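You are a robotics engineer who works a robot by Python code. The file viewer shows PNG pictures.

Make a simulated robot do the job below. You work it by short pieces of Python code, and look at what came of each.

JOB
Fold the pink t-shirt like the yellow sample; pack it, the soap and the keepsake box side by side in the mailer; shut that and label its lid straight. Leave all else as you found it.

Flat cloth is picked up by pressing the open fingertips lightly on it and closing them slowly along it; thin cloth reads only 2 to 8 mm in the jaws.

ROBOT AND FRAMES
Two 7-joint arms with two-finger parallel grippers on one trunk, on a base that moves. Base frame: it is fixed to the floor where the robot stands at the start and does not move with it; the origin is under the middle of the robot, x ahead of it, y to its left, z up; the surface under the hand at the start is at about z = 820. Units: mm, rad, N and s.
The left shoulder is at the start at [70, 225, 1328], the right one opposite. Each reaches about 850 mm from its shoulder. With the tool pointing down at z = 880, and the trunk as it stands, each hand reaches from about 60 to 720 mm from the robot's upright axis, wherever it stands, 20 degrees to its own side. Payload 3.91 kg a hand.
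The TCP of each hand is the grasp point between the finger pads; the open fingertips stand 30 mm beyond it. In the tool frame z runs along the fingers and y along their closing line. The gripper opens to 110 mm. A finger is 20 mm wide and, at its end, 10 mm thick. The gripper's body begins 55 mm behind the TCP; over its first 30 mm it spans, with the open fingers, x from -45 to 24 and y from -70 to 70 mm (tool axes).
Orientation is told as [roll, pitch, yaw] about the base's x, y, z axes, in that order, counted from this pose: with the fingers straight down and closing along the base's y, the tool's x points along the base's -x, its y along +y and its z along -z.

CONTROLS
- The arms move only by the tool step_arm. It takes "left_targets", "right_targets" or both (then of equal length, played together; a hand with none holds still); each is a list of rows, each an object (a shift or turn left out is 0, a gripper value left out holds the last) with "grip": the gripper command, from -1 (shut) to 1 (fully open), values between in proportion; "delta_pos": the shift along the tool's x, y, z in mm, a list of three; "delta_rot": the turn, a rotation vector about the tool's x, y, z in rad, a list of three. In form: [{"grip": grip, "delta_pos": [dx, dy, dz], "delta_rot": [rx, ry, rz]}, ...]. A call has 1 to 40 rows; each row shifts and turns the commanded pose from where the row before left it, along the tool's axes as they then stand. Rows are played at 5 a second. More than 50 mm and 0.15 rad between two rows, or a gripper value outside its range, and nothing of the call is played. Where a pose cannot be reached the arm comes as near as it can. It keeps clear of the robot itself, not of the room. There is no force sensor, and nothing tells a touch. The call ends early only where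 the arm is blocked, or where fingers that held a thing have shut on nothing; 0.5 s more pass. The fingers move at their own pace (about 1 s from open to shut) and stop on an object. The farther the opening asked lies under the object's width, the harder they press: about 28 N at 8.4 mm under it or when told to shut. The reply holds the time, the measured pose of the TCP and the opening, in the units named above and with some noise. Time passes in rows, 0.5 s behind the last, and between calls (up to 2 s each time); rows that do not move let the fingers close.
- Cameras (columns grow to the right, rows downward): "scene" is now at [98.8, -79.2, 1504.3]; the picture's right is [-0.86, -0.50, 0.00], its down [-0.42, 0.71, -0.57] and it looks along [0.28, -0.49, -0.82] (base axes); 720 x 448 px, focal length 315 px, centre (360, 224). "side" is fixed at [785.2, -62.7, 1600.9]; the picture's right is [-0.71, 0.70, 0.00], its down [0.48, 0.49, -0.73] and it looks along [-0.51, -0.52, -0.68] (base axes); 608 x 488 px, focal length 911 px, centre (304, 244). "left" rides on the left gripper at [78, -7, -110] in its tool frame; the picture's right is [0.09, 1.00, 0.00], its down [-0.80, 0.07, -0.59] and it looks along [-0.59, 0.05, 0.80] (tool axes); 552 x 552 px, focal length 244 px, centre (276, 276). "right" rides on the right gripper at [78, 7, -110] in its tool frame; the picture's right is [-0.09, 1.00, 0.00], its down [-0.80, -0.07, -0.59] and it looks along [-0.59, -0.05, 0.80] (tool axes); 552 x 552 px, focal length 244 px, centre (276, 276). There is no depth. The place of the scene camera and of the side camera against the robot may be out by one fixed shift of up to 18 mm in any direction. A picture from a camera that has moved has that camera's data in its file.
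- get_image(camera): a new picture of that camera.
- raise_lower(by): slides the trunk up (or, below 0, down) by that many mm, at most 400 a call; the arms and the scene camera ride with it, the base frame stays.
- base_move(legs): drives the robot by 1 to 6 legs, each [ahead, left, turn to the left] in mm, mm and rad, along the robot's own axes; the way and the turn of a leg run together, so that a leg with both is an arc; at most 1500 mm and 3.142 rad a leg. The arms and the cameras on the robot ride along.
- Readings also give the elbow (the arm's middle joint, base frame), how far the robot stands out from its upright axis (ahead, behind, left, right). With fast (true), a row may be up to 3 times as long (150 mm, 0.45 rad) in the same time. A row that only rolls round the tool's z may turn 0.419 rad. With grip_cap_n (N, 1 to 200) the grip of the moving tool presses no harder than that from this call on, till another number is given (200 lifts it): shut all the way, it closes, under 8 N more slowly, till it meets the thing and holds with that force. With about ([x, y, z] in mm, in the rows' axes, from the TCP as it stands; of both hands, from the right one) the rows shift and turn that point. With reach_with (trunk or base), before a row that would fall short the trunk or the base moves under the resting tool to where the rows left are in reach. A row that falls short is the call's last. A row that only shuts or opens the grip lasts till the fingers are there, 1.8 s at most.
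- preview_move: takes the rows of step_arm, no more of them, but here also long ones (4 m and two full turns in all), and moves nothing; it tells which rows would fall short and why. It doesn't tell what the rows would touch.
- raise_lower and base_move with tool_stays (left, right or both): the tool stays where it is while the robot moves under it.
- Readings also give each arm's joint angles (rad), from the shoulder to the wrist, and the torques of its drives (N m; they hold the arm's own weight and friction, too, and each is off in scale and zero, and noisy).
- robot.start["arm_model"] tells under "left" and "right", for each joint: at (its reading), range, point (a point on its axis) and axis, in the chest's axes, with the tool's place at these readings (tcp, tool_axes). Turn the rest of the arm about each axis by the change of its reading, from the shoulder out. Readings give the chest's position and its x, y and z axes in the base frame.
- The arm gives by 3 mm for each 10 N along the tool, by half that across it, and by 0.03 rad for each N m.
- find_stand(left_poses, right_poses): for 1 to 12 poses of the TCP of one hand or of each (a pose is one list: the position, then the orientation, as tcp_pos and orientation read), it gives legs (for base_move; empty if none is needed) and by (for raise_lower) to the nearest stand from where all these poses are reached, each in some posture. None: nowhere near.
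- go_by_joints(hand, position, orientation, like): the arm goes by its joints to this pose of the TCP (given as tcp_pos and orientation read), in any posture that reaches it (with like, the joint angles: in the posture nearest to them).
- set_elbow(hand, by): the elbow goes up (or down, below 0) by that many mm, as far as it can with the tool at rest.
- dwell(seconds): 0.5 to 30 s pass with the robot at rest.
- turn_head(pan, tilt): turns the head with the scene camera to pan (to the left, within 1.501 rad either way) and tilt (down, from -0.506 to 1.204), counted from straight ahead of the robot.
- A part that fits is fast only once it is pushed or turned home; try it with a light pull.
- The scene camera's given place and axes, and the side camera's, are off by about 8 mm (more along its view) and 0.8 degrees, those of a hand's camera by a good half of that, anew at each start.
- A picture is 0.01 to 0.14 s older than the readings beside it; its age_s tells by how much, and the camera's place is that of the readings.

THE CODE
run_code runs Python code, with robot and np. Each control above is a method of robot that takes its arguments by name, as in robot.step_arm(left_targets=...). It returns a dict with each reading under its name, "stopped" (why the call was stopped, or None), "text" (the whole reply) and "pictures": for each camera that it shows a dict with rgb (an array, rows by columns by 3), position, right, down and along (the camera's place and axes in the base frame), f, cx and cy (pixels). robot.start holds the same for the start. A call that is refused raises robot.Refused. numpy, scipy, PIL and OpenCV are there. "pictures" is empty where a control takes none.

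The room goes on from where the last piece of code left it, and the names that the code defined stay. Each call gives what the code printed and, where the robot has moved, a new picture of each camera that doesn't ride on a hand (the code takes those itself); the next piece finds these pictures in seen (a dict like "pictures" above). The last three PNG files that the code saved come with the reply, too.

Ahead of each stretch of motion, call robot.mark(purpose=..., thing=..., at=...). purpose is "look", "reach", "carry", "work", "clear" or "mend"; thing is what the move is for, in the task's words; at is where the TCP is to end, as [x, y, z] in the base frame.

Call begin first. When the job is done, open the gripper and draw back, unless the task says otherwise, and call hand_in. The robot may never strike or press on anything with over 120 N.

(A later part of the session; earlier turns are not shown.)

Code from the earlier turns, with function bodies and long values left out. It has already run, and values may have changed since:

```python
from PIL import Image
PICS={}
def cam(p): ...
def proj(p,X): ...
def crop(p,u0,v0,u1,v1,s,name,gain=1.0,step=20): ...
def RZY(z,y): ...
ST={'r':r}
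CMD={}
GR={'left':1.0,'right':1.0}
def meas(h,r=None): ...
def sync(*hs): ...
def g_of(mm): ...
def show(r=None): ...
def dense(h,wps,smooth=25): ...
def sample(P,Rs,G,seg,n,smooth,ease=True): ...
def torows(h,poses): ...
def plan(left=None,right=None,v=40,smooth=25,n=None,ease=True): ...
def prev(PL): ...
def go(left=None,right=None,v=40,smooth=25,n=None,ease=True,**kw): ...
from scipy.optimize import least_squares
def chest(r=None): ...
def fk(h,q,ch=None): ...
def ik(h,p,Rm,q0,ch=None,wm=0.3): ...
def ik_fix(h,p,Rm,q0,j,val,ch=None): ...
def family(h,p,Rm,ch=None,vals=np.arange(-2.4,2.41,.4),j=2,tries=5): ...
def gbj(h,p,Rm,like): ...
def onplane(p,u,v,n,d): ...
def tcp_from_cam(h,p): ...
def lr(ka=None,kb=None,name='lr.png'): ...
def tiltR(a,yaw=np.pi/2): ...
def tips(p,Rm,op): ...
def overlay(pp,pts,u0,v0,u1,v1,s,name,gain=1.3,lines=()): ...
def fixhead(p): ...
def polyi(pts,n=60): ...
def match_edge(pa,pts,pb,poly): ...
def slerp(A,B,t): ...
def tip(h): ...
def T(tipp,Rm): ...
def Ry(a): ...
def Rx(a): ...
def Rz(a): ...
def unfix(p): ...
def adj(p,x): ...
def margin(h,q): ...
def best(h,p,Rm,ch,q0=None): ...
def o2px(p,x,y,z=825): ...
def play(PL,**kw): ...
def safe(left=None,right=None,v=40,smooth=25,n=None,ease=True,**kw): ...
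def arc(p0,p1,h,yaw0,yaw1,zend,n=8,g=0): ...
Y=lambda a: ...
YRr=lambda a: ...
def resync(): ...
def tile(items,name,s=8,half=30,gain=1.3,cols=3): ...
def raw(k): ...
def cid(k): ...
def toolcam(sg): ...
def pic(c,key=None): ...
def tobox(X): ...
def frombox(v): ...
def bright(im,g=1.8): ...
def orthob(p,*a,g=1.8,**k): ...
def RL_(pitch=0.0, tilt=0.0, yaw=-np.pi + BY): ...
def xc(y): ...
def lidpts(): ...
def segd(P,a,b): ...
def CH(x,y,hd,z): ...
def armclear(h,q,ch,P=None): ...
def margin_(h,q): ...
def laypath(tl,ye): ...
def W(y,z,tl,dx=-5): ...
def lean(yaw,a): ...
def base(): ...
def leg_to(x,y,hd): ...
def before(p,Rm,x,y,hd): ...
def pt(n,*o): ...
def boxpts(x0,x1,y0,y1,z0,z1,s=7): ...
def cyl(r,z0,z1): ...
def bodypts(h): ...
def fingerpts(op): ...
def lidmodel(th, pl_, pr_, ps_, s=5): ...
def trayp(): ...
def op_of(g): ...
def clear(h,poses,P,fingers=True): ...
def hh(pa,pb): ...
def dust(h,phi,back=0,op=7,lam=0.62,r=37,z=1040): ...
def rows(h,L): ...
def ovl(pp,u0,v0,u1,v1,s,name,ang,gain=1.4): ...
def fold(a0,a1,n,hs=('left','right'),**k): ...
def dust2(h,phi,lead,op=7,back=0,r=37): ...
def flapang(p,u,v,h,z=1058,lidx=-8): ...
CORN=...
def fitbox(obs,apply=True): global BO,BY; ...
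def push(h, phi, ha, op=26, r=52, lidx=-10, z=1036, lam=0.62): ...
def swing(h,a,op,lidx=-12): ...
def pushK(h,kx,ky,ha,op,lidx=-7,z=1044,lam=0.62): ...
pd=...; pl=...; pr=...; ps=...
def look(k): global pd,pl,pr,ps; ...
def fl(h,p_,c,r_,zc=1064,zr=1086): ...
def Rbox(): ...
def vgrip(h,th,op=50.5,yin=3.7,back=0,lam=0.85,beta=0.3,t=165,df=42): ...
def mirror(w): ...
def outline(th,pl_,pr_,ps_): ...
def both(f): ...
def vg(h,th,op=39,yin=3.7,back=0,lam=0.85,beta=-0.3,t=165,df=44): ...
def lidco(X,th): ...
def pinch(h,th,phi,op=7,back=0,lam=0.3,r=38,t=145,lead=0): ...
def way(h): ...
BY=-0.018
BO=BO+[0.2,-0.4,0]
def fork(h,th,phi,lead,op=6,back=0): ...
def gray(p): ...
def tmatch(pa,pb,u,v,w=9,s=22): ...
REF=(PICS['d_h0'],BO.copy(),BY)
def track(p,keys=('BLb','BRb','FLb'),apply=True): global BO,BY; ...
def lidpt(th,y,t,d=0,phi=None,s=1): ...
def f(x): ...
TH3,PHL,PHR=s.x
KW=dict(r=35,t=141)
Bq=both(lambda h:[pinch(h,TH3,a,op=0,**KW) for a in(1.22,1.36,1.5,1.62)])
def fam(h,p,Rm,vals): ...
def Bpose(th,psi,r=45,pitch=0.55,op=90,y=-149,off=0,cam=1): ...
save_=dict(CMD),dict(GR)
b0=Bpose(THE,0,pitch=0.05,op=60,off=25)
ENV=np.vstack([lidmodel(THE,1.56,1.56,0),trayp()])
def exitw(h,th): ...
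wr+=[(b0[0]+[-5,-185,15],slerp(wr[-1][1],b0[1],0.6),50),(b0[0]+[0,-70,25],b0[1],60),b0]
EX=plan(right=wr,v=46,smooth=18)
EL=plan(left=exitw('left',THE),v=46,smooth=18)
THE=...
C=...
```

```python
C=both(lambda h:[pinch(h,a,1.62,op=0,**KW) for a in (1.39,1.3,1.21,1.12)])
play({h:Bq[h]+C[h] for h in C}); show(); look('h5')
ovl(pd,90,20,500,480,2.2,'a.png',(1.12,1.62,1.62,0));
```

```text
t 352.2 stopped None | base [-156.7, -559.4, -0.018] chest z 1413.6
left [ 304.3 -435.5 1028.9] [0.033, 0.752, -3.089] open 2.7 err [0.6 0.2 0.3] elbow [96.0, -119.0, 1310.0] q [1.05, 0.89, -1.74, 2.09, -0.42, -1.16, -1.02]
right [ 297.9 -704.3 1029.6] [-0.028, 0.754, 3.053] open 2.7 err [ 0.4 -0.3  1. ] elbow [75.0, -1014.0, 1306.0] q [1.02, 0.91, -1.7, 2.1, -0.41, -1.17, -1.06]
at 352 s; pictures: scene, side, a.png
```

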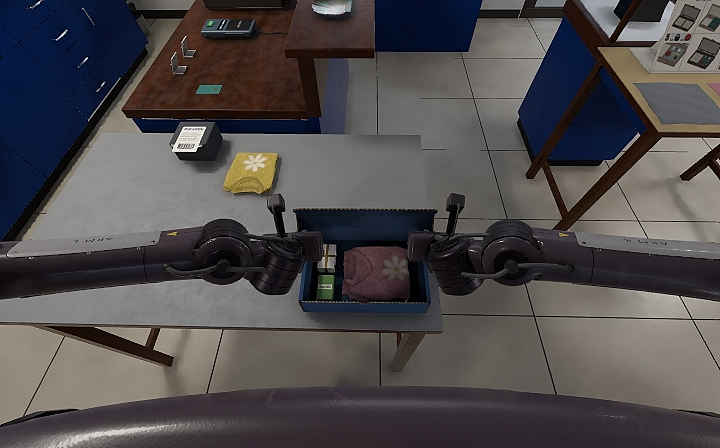

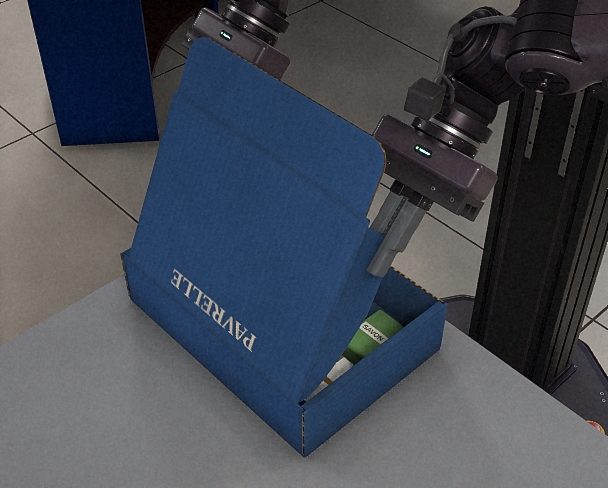

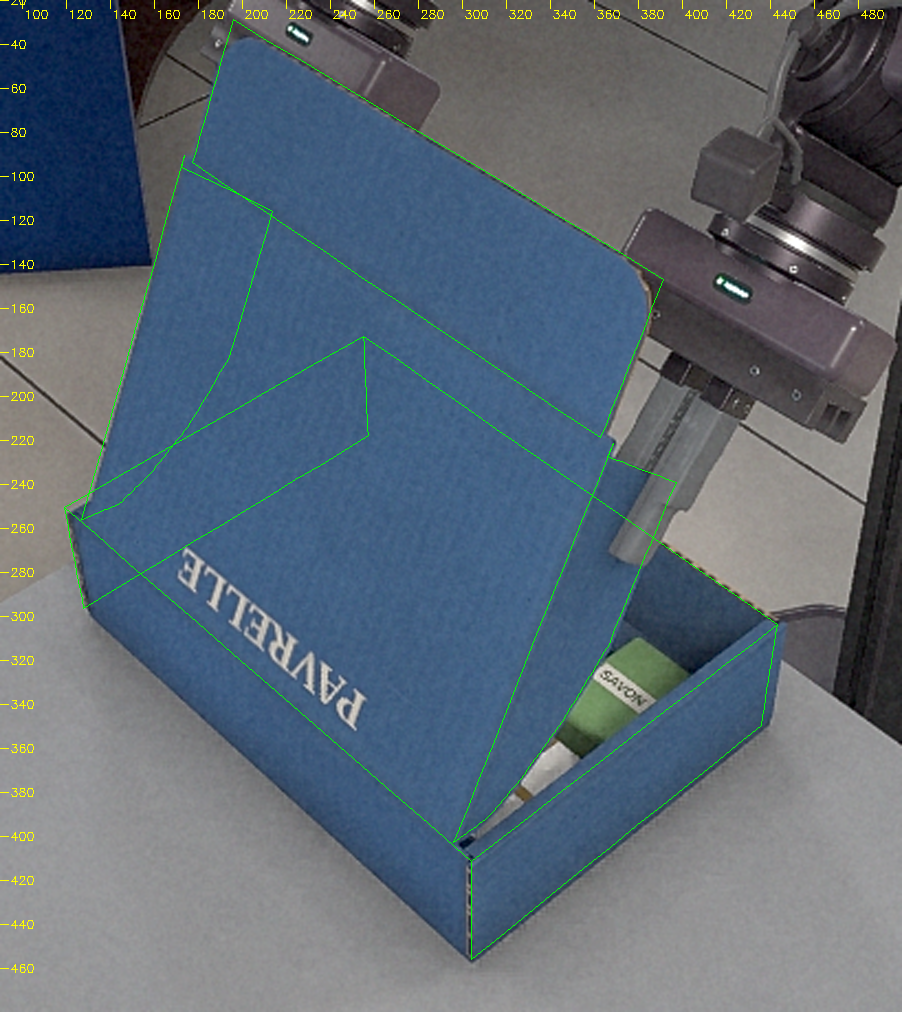

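```python
def exitw(h,th):
    s=1 if h=='left' else -1
    p2=pinch(h,th,1.62,op=26,r=50,t=141,back=42)
    R3=Rz(-s*0.2)@p2[1]; R4=Rz(-s*0.5)@Ry(0.35)@p2[1]; tp=p2[0]+30*p2[1][:,2]
    return [p2,(T(tp+[0,s*62,4],R3),R3,26),(T(tp+[25,s*100,60],R4),R4,40)]
def planall(THE):
    ths=np.linspace(1.12,THE,int(round((1.12-THE)/0.08))+1)[1:]
    C=both(lambda h:[pinch(h,a,1.62,op=0,**KW) for a in ths]); sv=dict(CMD),dict(GR)
    for h in C: CMD[h]=C[h][-1][:2]; GR[h]=g_of(26)
    b0=Bpose(THE,0,pitch=0.15,op=70,off=25)
    wr=exitw('right',THE); wr+=[(b0[0]+[0,-185,25],slerp(wr[-1][1],b0[1],0.6),50),(b0[0]+[0,-70,25],b0[1],70),b0]
    EX=plan(right=wr,v=46,smooth=18); EL=plan(left=exitw('left',THE),v=46,smooth=18)
    CMD.update(sv[0]); GR.update(sv[1])
    print(clear('right',EX['right'],np.vstack([lidmodel(THE,1.56,1.56,0),trayp()])))
    prev({'right':C['right']+EX['right'],'left':C['left']+[C['left'][-1]]*len(EX['right'])}); prev({'left':C['left']+EL['left']})
    return C,EX
C,EX=planall(0.62)
```

```text
[(40, 11), (57, 11), (63, 21), (58, 44), (51, 52), (58, 60), (72, 68), (68, 66), (60, 61), (57, 58), (63, 60), (74, 64), (84, 71), (91, 79), (100, 86), (108, 88), (106, 75), (99, 58), (97, 46), (101, 42), (106, 41), (110, 40), (104, 33), (93, 23), (88, 19)]
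31 rows: every row is in reach
14 rows: every row is in reach
at 352 s; pictures: scene, side
```

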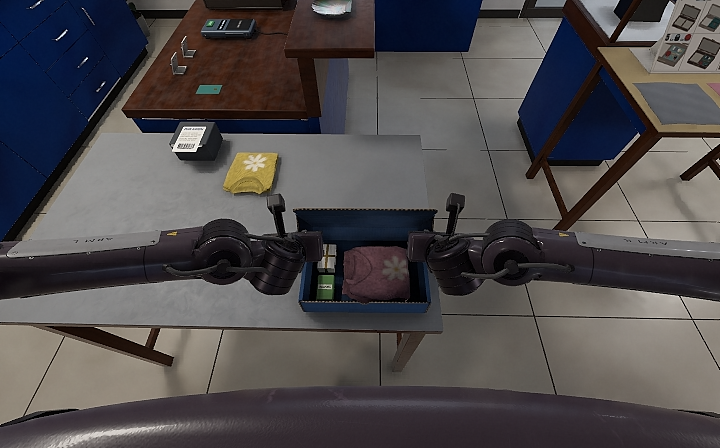

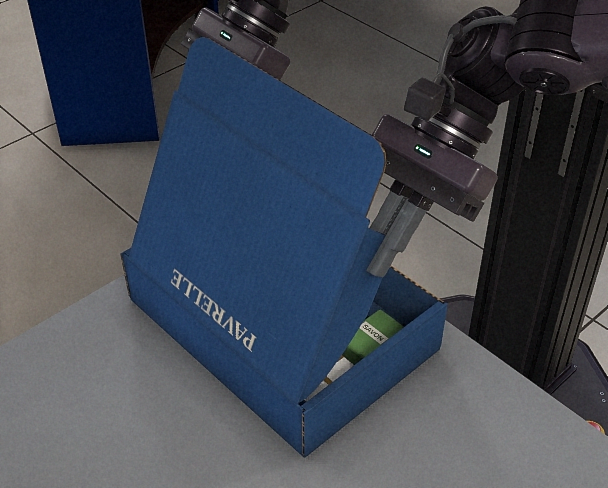

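```python
THE=0.62
play(C); show(); look('h6')
ovl(pd,90,20,500,480,2.2,'a.png',(THE,1.62,1.62,0))
Image.fromarray(np.hstack([crop(pl,100,100,450,330,2.2,None,1.5),crop(pr,100,100,450,330,2.2,None,1.5)])).save('c.png')
```

```text
t 357.3 stopped None | base [-156.7, -559.4, -0.018] chest z 1414.2
left [ 254.2 -434.   958.4] [0.141, 1.248, -3.0] open 2.7 err [0.7 0.5 0.5] elbow [-56.0, -178.0, 1161.0] q [0.08, 0.63, -1.4, 1.72, 1.22, -0.38, -2.57]
right [ 248.3 -702.8  960.1] [-0.145, 1.25, 2.946] open 2.7 err [1.  0.  2.2] elbow [-80.0, -944.0, 1158.0] q [0.03, 0.61, -1.35, 1.72, 1.21, -0.36, -2.6]
at 357 s; pictures: scene, side, a.png, c.png
```

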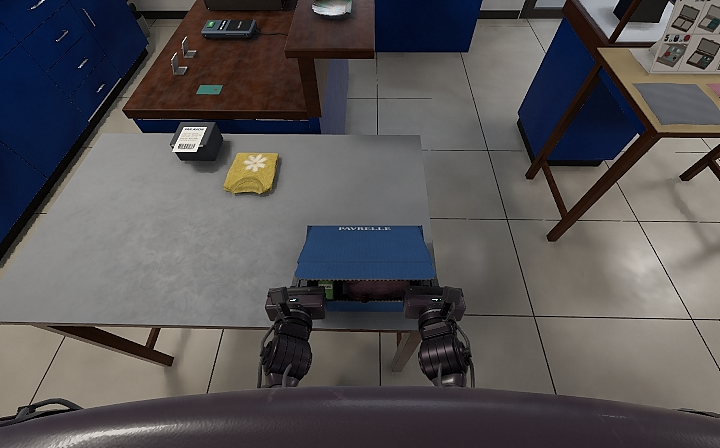

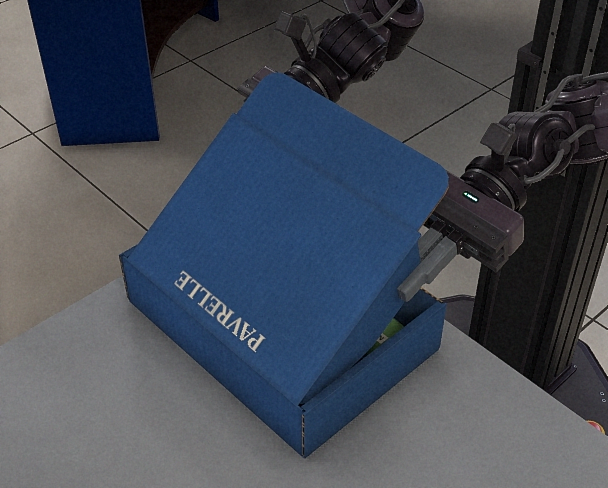

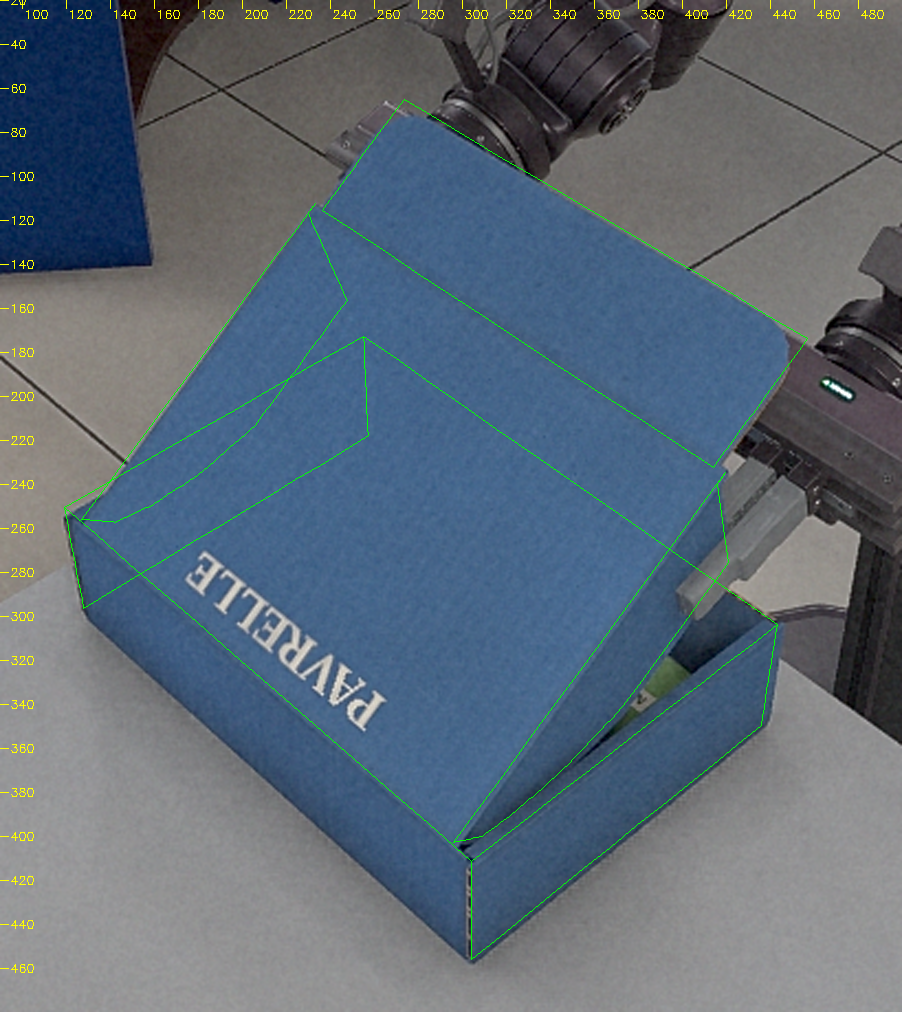

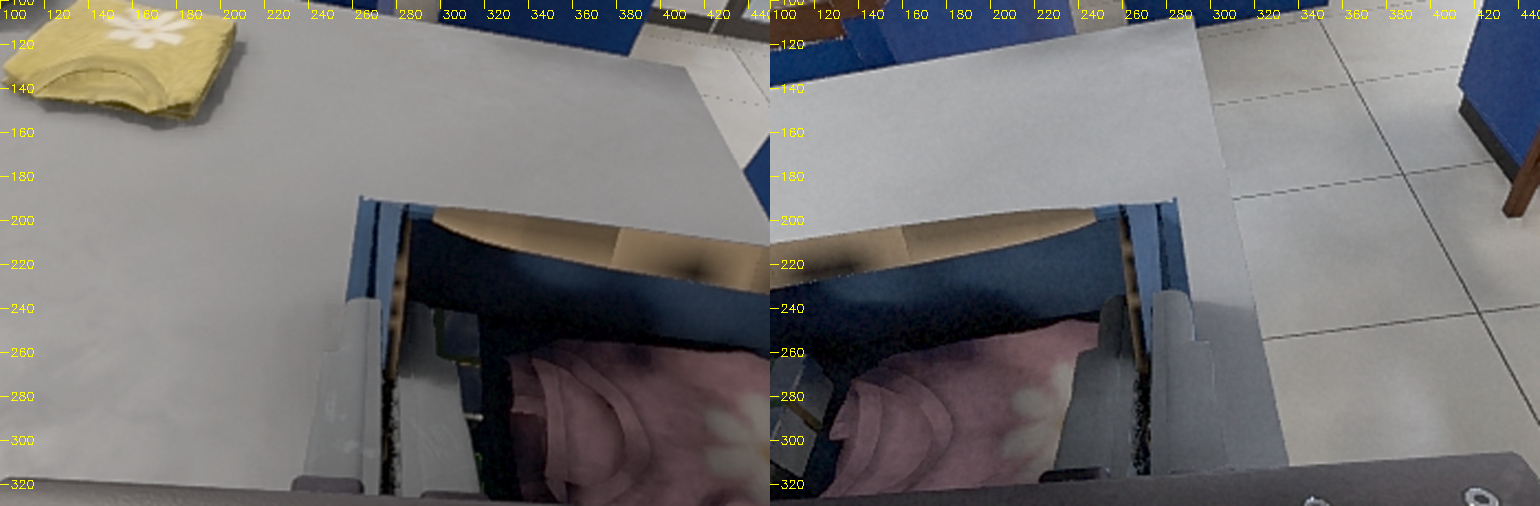

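```python
bt=Bpose(THE,0,pitch=0.15,op=70,off=-1)
robot.mark(purpose='reach',thing='mailer tuck flap',at=[float(x) for x in bt[0]])
go(right=[(None,None,26)],n=2,grip_cap_n=200)
rr=prev(EX)
if 'every row' in rr['text']:
    play(EX); show(); look('h7')
    ovl(pd,90,20,500,480,2.2,'a.png',(THE,1.62,1.55,0))
    ovl(pr,50,0,500,330,2.5,'c.png',(THE,1.62,1.55,0))
```

```text
t 358.5 stopped None | base [-156.8, -559.4, -0.018] chest z 1414.0
left [ 254.2 -434.9  958.8] [0.134, 1.246, -3.009] open 2.7 err [ 0.7 -0.4  0.9] elbow [-56.0, -178.0, 1161.0] q [0.08, 0.63, -1.4, 1.72, 1.22, -0.38, -2.58]
right [ 247.2 -702.6  958.1] [-0.117, 1.25, 2.979] open 25.8 err [-0.1  0.2  0.2] elbow [-81.0, -945.0, 1158.0] q [0.03, 0.61, -1.35, 1.72, 1.2, -0.35, -2.6]
25 rows: every row is in reach
t 364.5 stopped None | base [-156.7, -559.4, -0.018] chest z 1414.7
left [ 254.1 -433.9  958.2] [0.12, 1.248, -3.023] open 2.7 err [0.6 0.6 0.3] elbow [-60.0, -178.0, 1161.0] q [0.06, 0.63, -1.39, 1.72, 1.21, -0.37, -2.58]
right [ 263.5 -568.  1091.1] [-0.154, 0.002, 1.546] open 68.7 err [ 0.3  0.7 -0.2] elbow [204.0, -838.0, 1444.0] q [1.69, 0.21, -1.9, 1.82, -1.25, -0.11, 1.6]
at 365 s; pictures: scene, side, a.png, c.png
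```

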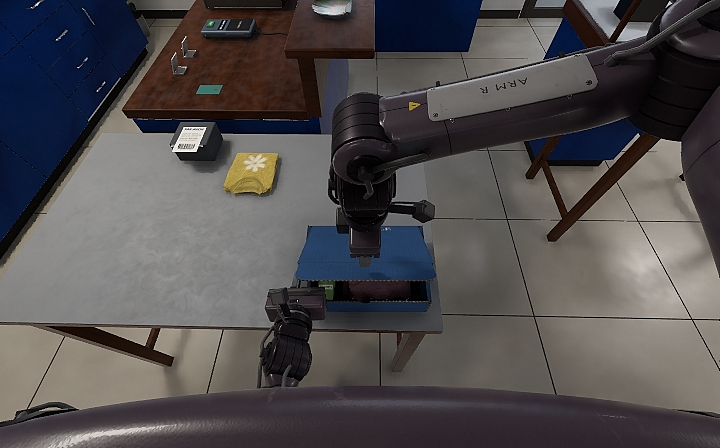

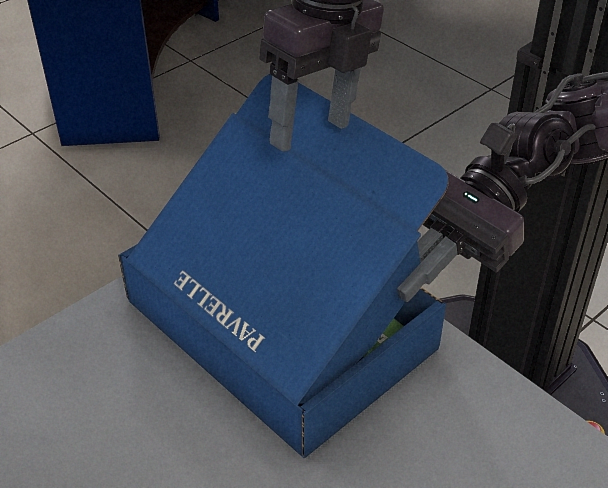

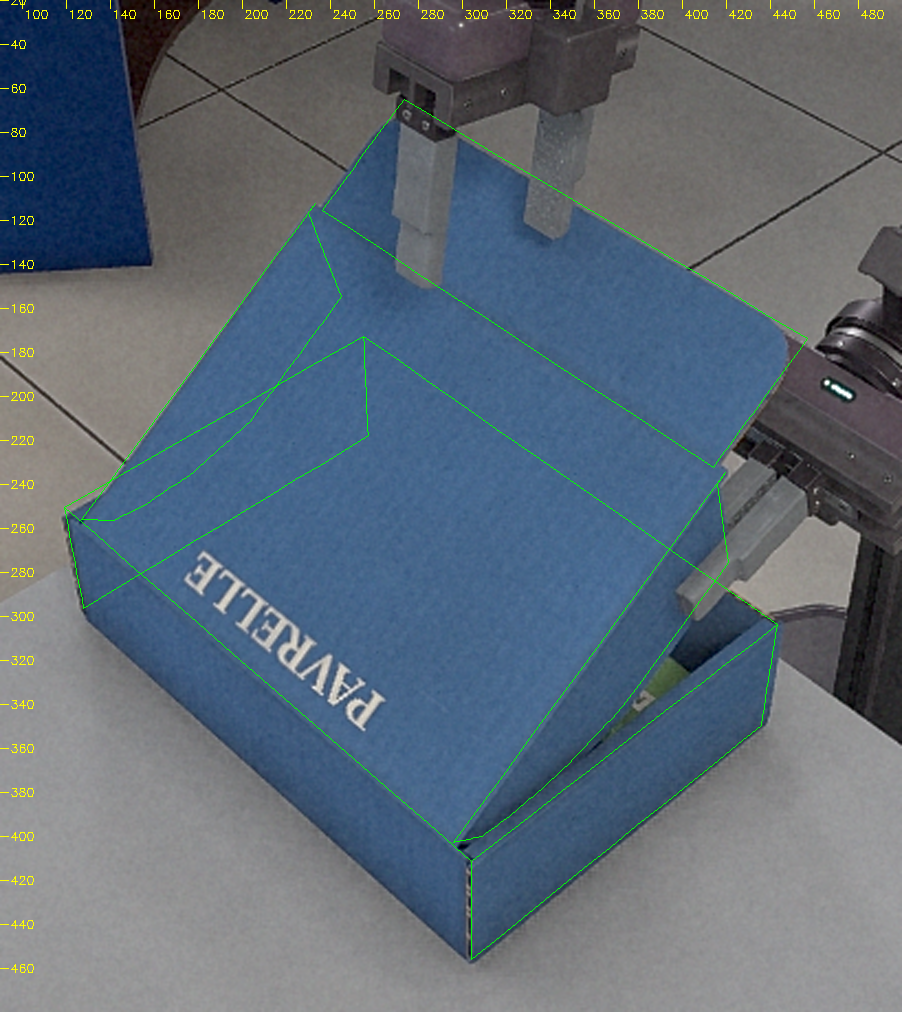

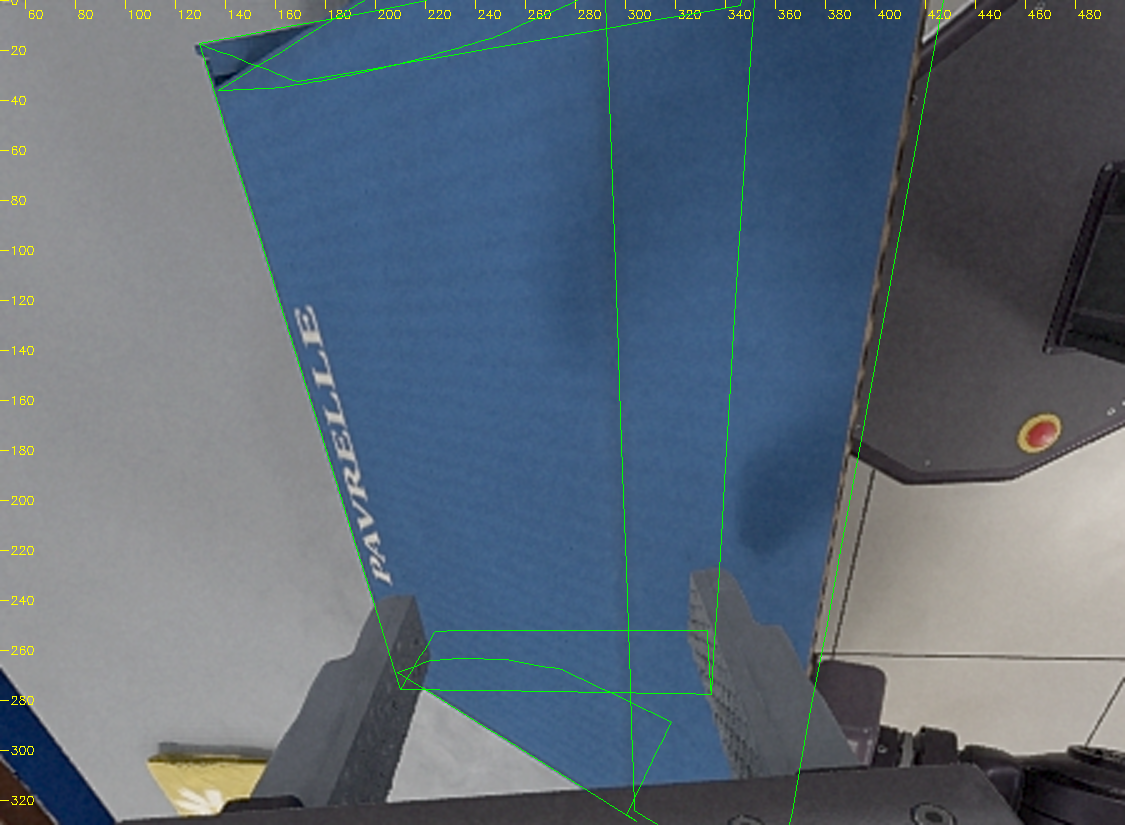

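```python
LL=195
bt=Bpose(THE,0,pitch=0.15,op=70,off=7.5)
safe(right=[bt],n=2)
robot.mark(purpose='clear',thing='mailer dust flap',at=[310,-330,1075])
go(left=[(None,None,26)],n=2,grip_cap_n=200)
def stopR(l): return lean(np.pi+BY,l)
wl=exitw('left',THE); wl+=[(T((325,-325,1048),stopR(0.35)),stopR(0.35),70)]
PL=plan(left=wl,v=46,smooth=18)
print(clear('left',PL['left'],np.vstack([lidmodel(THE,1.56,1.56,0),trayp()]))); print(hh(PL['left'],[(*CMD['right'],0)]*len(PL['left'])))
rr=prev(PL)
if 'every row' in rr['text']:
    play(PL); show(); look('h8')
    ovl(pd,90,20,500,480,2.2,'a.png',(THE,1.55,1.55,0))
```

```text
2 rows: every row is in reach
t 365.3 stopped None | base [-156.7, -559.4, -0.018] chest z 1414.7
left [ 254.1 -434.   958.2] [0.12, 1.248, -3.023] open 2.7 err [0.6 0.5 0.3] elbow [-60.0, -178.0, 1161.0] q [0.06, 0.63, -1.39, 1.72, 1.21, -0.37, -2.58]
right [ 254.4 -568.6 1076.8] [-0.154, 0.002, 1.546] open 68.7 err [ 0.5 -0.1  0.3] elbow [205.0, -837.0, 1435.0] q [1.66, 0.21, -1.92, 1.83, -1.24, -0.15, 1.61]
t 366.3 stopped None | base [-156.7, -559.4, -0.018] chest z 1414.7
left [ 254.2 -434.3  958.5] [0.12, 1.244, -3.023] open 25.5 err [0.7 0.2 0.6] elbow [-60.0, -178.0, 1161.0] q [0.06, 0.63, -1.39, 1.72, 1.21, -0.37, -2.59]
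right [ 254.6 -568.5 1077. ] [-0.154, 0.002, 1.546] open 68.7 err [ 0.7 -0.   0.5] elbow [205.0, -837.0, 1436.0] q [1.66, 0.21, -1.92, 1.83, -1.24, -0.15, 1.61]
[(41, 11), (58, 11), (64, 23), (61, 45), (55, 54), (63, 64), (76, 72), (74, 72), (71, 73), (74, 75), (87, 81), (100, 87), (107, 90)]
[107, 117, 148, 162, 162, 162, 161, 148, 140, 134, 130, 128, 127]
13 rows: every row is in reach
t 370.1 stopped None | base [-156.7, -559.4, -0.018] chest z 1413.6
left [ 314.8 -324.4 1075.8] [-0.003, 0.353, 3.114] open 70.4 err [ 0.1  0.4 -0.4] elbow [53.0, -87.0, 1317.0] q [0.88, 1.05, -1.04, 2.01, -1.35, -0.59, -0.83]
right [ 255.  -567.9 1076.5] [-0.152, 0.003, 1.548] open 68.7 err [ 1.1  0.6 -0. ] elbow [205.0, -837.0, 1435.0] q [1.66, 0.21, -1.92, 1.83, -1.24, -0.15, 1.61]
at 370 s; pictures: scene, side, a.png
```

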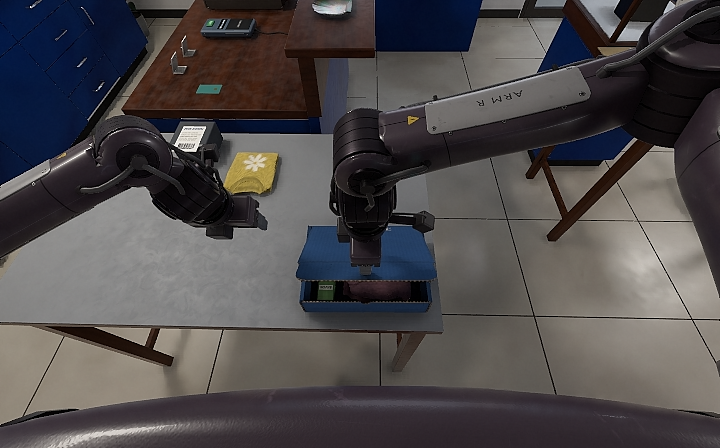

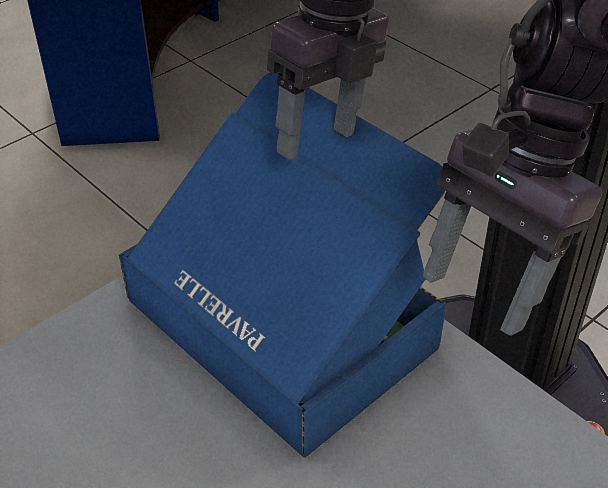

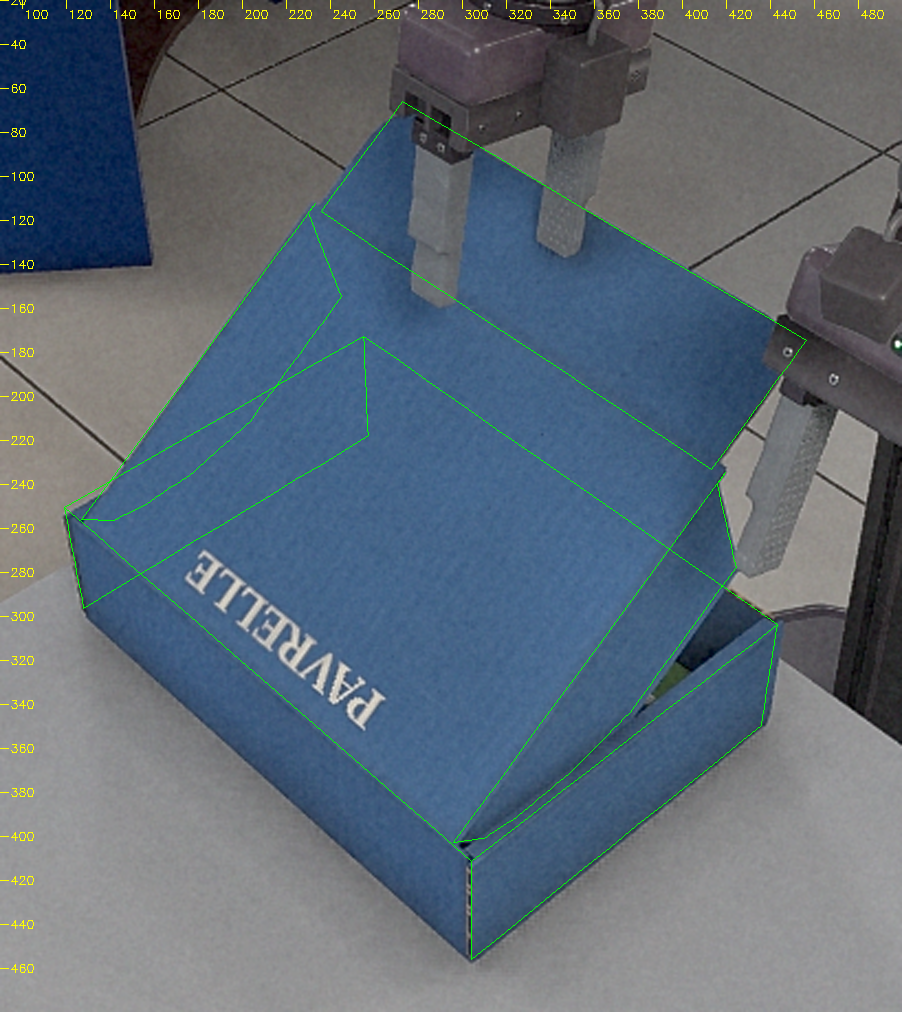

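```python
def Bp(thd,gd,r=47,pitch=0.55,op=90,off=0):
    th=np.radians(thd); g=np.radians(gd)
    return Bpose(th,g+th,r=r,pitch=pitch,op=op,off=off+10*max(0,np.sin(pitch-g)))
def rimth(gd,gap=3.5):
    g=np.radians(gd); th=0.0
    for i in range(200): th=np.arcsin(min(.3,((gap+195*(1-np.cos(th)))*np.tan(g)+1.3/np.cos(g)+0.5)/195))
    return np.degrees(th)
print([(g,round(rimth(g),1)) for g in (0,15,30,45,55,62,68,72,74,75)])
seq=[Bp(33,-30,46,0.15,74),Bp(28,-22,46,0.18,80),Bp(22,-14,46,0.22,86),Bp(15.5,-7,46,0.26,90),Bp(9,0,46,0.3,90),Bp(3.5,6,46,0.34,90),Bp(rimth(14),14,46,0.38,90),Bp(rimth(28),28,46,0.42,90)]
F={'right':rows('right',seq)}
print([round(tobox(p+Rm@[0,-np.sign(Rm[0,1])*-op/2,30])[2]-74-(-(tobox(p+Rm@[0,np.sign(Rm[0,1])*op/2,30])[0]))*np.tan(np.radians(t)),1) for (p,Rm,op),t in zip(seq,(33,28,22,15.5,9,3.5,1,1.3))])
robot.mark(purpose='work',thing='mailer lid and tuck flap',at=[float(x) for x in seq[-1][0]])
rr=prev(F)
if 'every row' in rr['text']:
    play(F); show(); look('i0')
    A0=(np.radians(rimth(28)),1.55,1.55,np.radians(28+rimth(28)))
    ovl(pd,100,100,510,480,2.5,'a.png',A0); ovl(pr,50,0,500,330,2.5,'c.png',A0)
```

```text
[(0, np.float64(0.5)), (15, np.float64(0.8)), (30, np.float64(1.2)), (45, np.float64(1.7)), (55, np.float64(2.4)), (62, np.float64(3.0)), (68, np.float64(4.1)), (72, np.float64(5.3)), (74, np.float64(6.4)), (75, np.float64(7.1))]
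[np.float64(63.2), np.float64(56.9), np.float64(50.8), np.float64(44.4), np.float64(36.4), np.float64(30.6), np.float64(24.3), np.float64(16.1)]
8 rows: every row is in reach
t 372.2 stopped None | base [-156.8, -559.4, -0.018] chest z 1414.0
left [ 314.2 -324.5 1075.9] [-0.003, 0.353, 3.115] open 70.4 err [-0.5  0.3 -0.3] elbow [54.0, -88.0, 1317.0] q [0.88, 1.05, -1.05, 2.0, -1.35, -0.59, -0.83]
right [ 206.  -566.8  927.4] [-0.405, 0.005, 1.552] open 89.4 err [-0.6  0.6  3.3] elbow [201.0, -786.0, 1341.0] q [1.36, 0.03, -2.23, 1.73, -1.0, -0.71, 1.7]
at 372 s; pictures: scene, side, a.png, c.png
```

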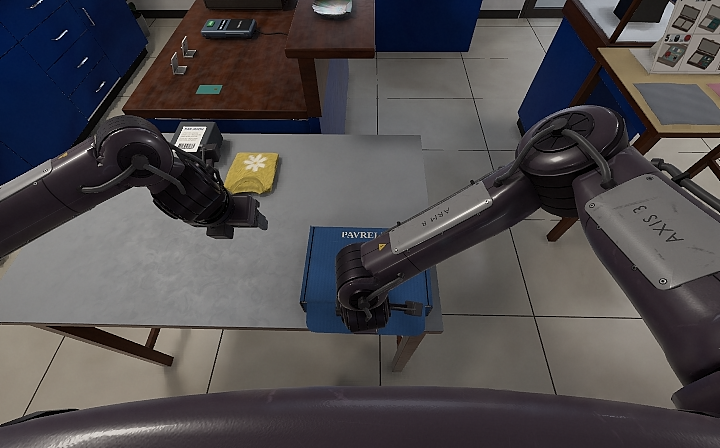

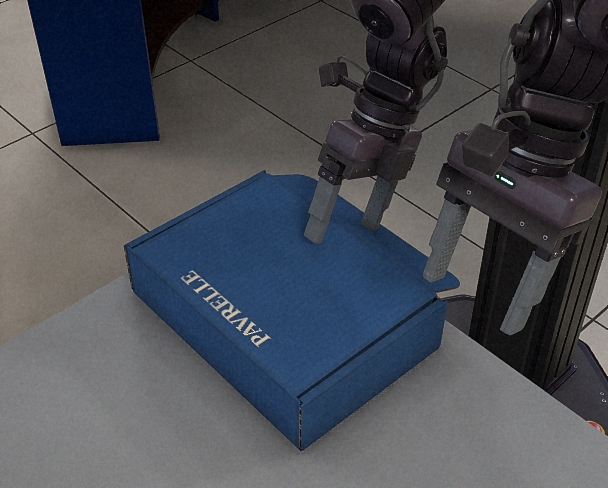

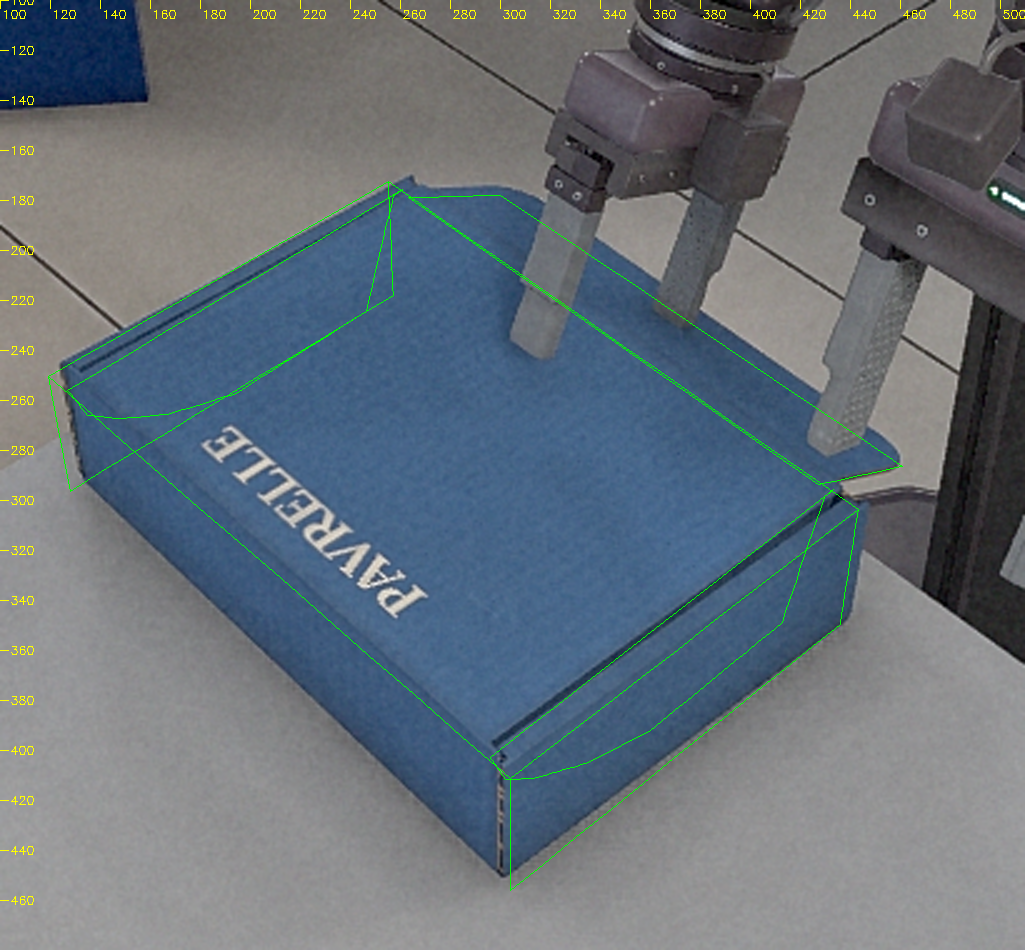

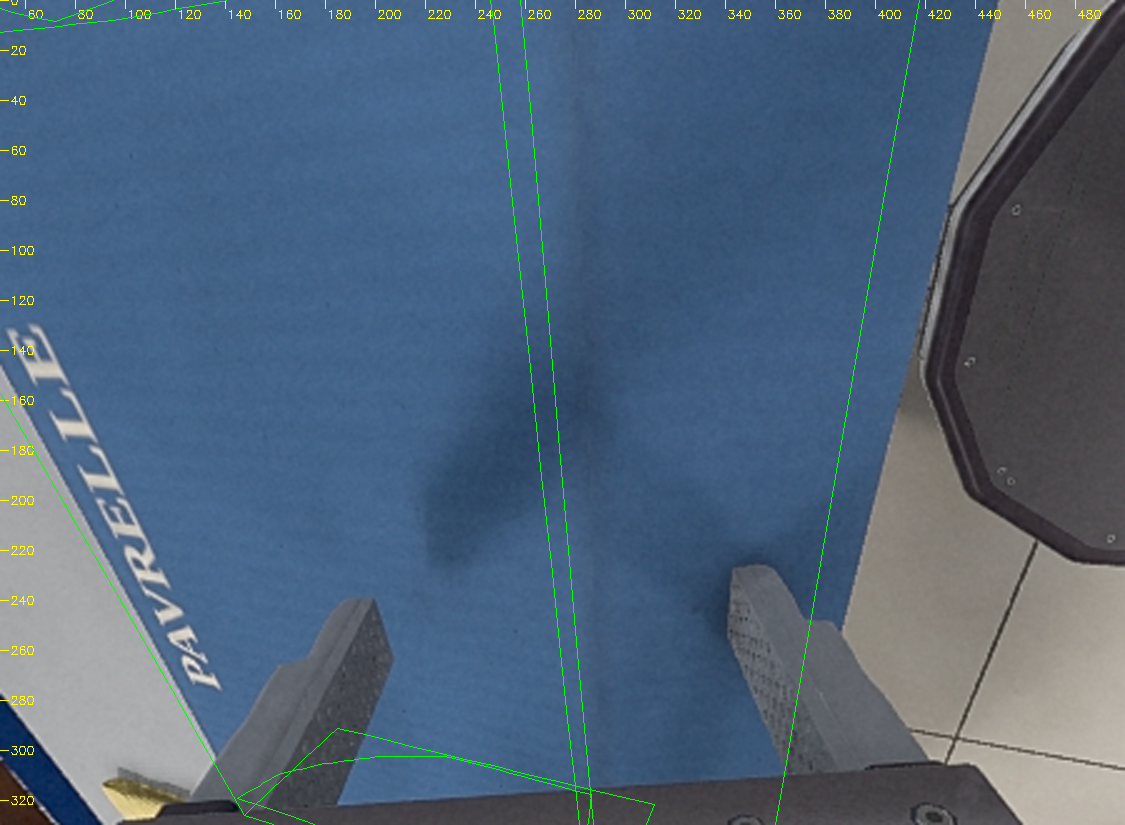

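```python
p0,B0,Y0=REF; obs=[]
for k in ('BLb','BRb','FLb','FLr'):
    uv=proj(p0,B0+Rz(Y0)@np.array(CORN[k],float)); d,m=tmatch(p0,pd,int(round(uv[0])),int(round(uv[1]))); print(k,d,round(m,2))
    if m>0.8: obs.append((k,uv+d))
def f(x): return np.concatenate([proj(pd,np.array([x[0],x[1],821.5])+Rz(x[2])@(Ry(-x[3])@(np.array(CORN[k],float)-[-200,0,0])+[-200,0,0]))-uv for k,uv in obs])
s=least_squares(f,[BO[0],BO[1],BY,0],x_scale=[1,1,.005,.005]); print(s.x.round(4).tolist(),s.fun.round(1))
Image.fromarray(np.hstack([crop(PICS['d_h8'],110,270,330,470,3,None,1.3),crop(pd,110,270,330,470,3,None,1.3)])).save('a.png')
crop(pd,400,250,480,370,8,'b.png',1.5,step=10); crop(ps,285,215,450,345,7,'c.png',1.5,step=10);
```

```text
BLb [ 0.5  -6.25] 0.96
BRb [ 6.5 -8. ] 0.99
FLb [ 3.75 -1.75] 0.99
FLr [ 4.75 -1.25] 0.94
[417.4024, -428.165, -0.0443, 0.0108] [ 0.2  0.1  0.1 -0.1 -0.   0.5 -0.3 -0.4]
at 372 s; pictures: a.png, b.png, c.png
```

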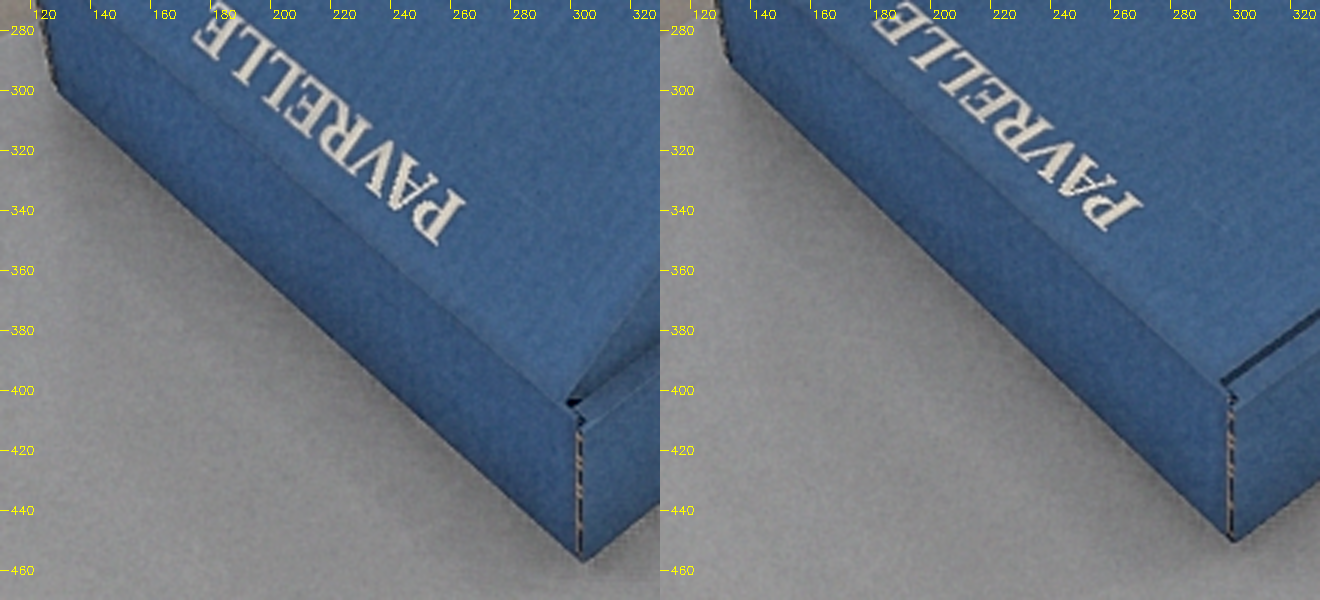

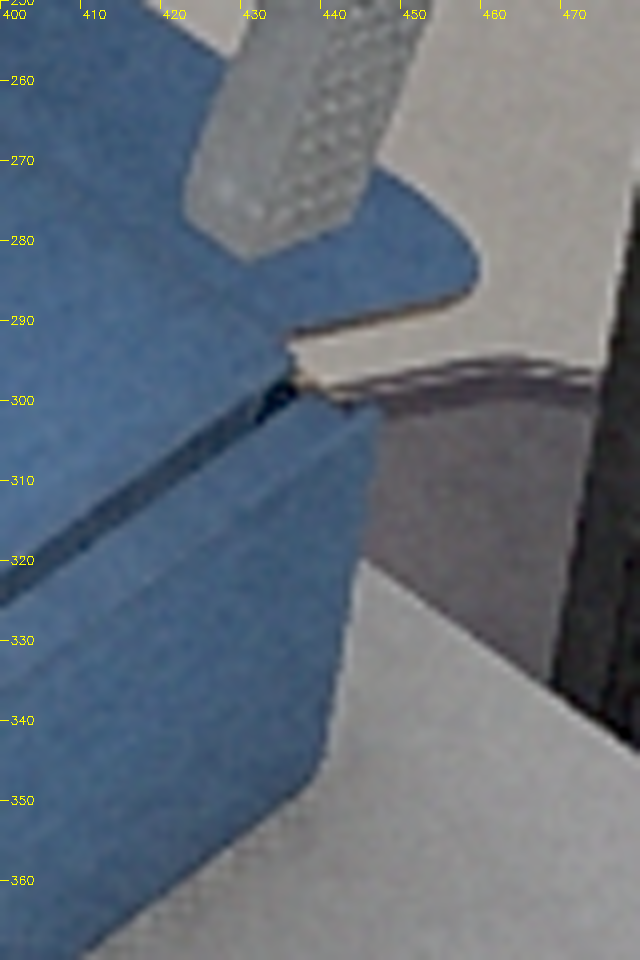

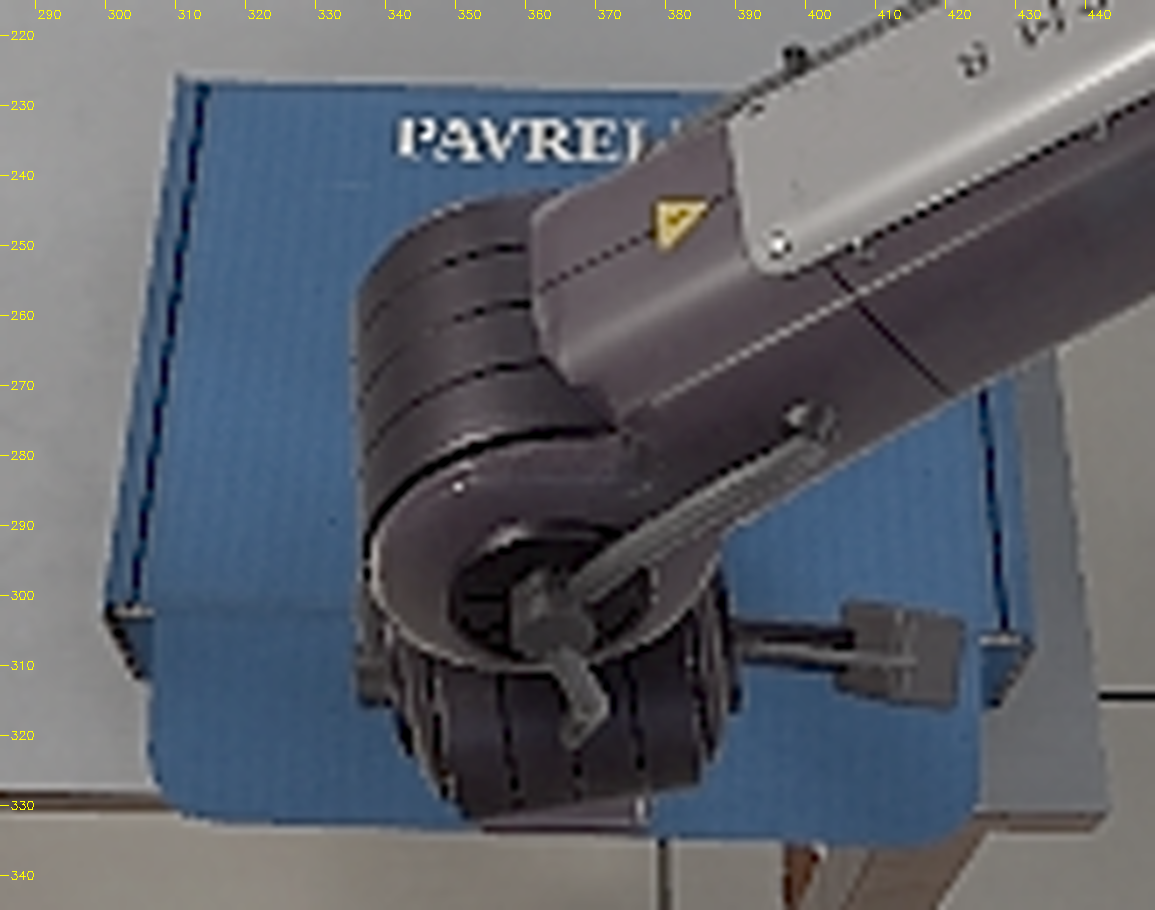

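```python
BO=np.array([417.4,-428.2,821.5]); BY=-0.0443
def stopP(gap,z,l=0.3,y=-149,op=80):
    Rm=lean(np.pi+BY,l); x=gap+10*np.cos(l)+(895.5-z+10*np.sin(l))*np.tan(l)
    v=frombox((x,y,0)); v[2]=z; return (T(v,Rm),Rm,op)
for l,y in ((0.3,-149),(0.45,-149),(0.45,-130)):
    e=stopP(1,872,l,y); m=stopP(25,915,l,y)
    wl=[(m[0]+[-25,120,55],e[1],80),(m[0]+[0,20,8],e[1],80),(stopP(12,872,l,y)[0],e[1],80),e]
    PL=plan(left=wl,v=44); print(l,y,hh(PL['left'],[(*CMD['right'],0)]*len(PL['left'])),clear('left',[PL['left'][-1]],lidmodel(0.42,1.55,1.55,1.8))); prev(PL)
```

```text
0.3 -149 [161, 144, 127, 119, 119, 112, 106, 109, 102, 90, 80] [(30, 3)]
11 rows: every row is in reach
0.45 -149 [160, 142, 122, 111, 105, 95, 83, 78, 73, 63, 54] [(16, 2)]
11 rows: every row is in reach
0.45 -130 [161, 142, 125, 115, 108, 94, 82, 74, 64, 55] [(16, 3)]
10 rows: every row is in reach
at 372 s; pictures: scene, side
```

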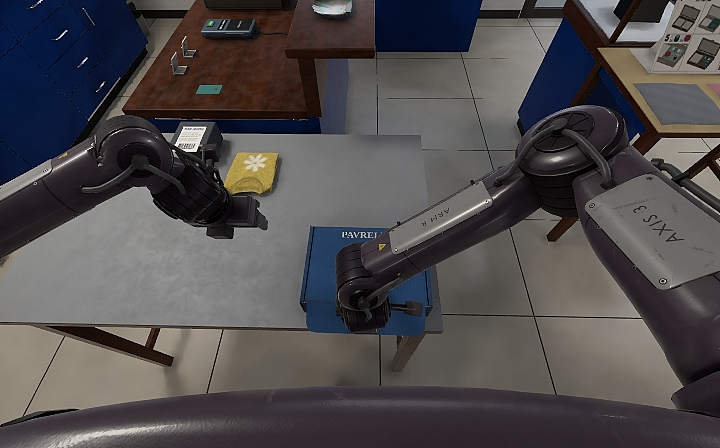

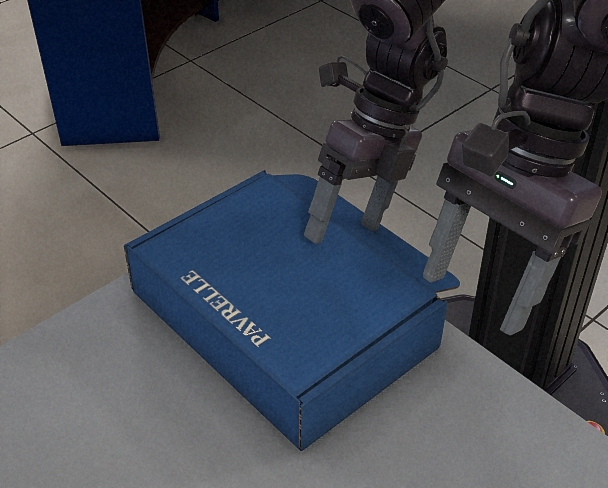

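```python
P,Rm=meas('right'); K=tobox(P+Rm@[0,-np.sign(Rm[0,1])*45,30]); print('K',K,'rel crease',K-[-196.5,0,73.5+4]); BYK=K[1]
def Bp(thd,gd,r=40,pitch=0.55,op=90,off=0):
    th=np.radians(thd); g=np.radians(gd)
    return Bpose(th,g+th,r=r,pitch=pitch,op=op,y=BYK,off=off+10*max(0,np.sin(pitch-g)))
e=stopP(1,872,0.3,-125,op=90); m=stopP(25,915,0.3,-125)
wl=[(m[0]+[-25,120,55],e[1],90),(m[0]+[0,20,8],e[1],90),(stopP(12,872,0.3,-125)[0],e[1],90),e]
PL=plan(left=wl,v=44)
s1=[Bp(rimth(g),g,pitch=p) for g,p in((36,.45),(46,.5),(56,.55),(65,.58),(71,.58),(74,.58))]
s2=[Bp(t,g,pitch=p) for t,g,p in((9,74,.56),(13,74,.52),(17,73,.48),(21,73,.45),(23,76,.45),(23,84,.45),(20,86,.45),(17,88,.45))]
def f2clear(w,t):
    v=tobox(w[0]+w[1]@[0,np.sign(w[1][0,1])*w[2]/2,30]); return round(v[2]-75-(-v[0]-1.5)*np.tan(np.radians(t)),1)
print([f2clear(w,t) for w,t in zip(s1+s2,[rimth(g) for g in(36,46,56,65,71,74)]+[9,13,17,21,23,23,20,17])])
Rr=rows('right',s1+s2); hold=[(*CMD['right'],GR['right'])]*len(PL['left'])
print(hh([PL['left'][-1]]*len(Rr),Rr))
rr=prev({'left':PL['left']+[PL['left'][-1]]*len(Rr),'right':hold+Rr})
```

```text
K [-234.58 -148.81   60.6 ] rel crease [ -38.08 -148.81  -16.9 ]
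[np.float64(16.3), np.float64(15.3), np.float64(15.4), np.float64(15.6), np.float64(15.7), np.float64(16.8), np.float64(18.3), np.float64(20.3), np.float64(22.6), np.float64(25.9), np.float64(28.9), np.float64(30.1), np.float64(25.8), np.float64(21.7)]
[80, 82, 83, 81, 76, 72, 66, 55, 44, 33, 27, 22, 27, 32]
24 rows: every row is in reach
at 372 s; pictures: scene, side
```

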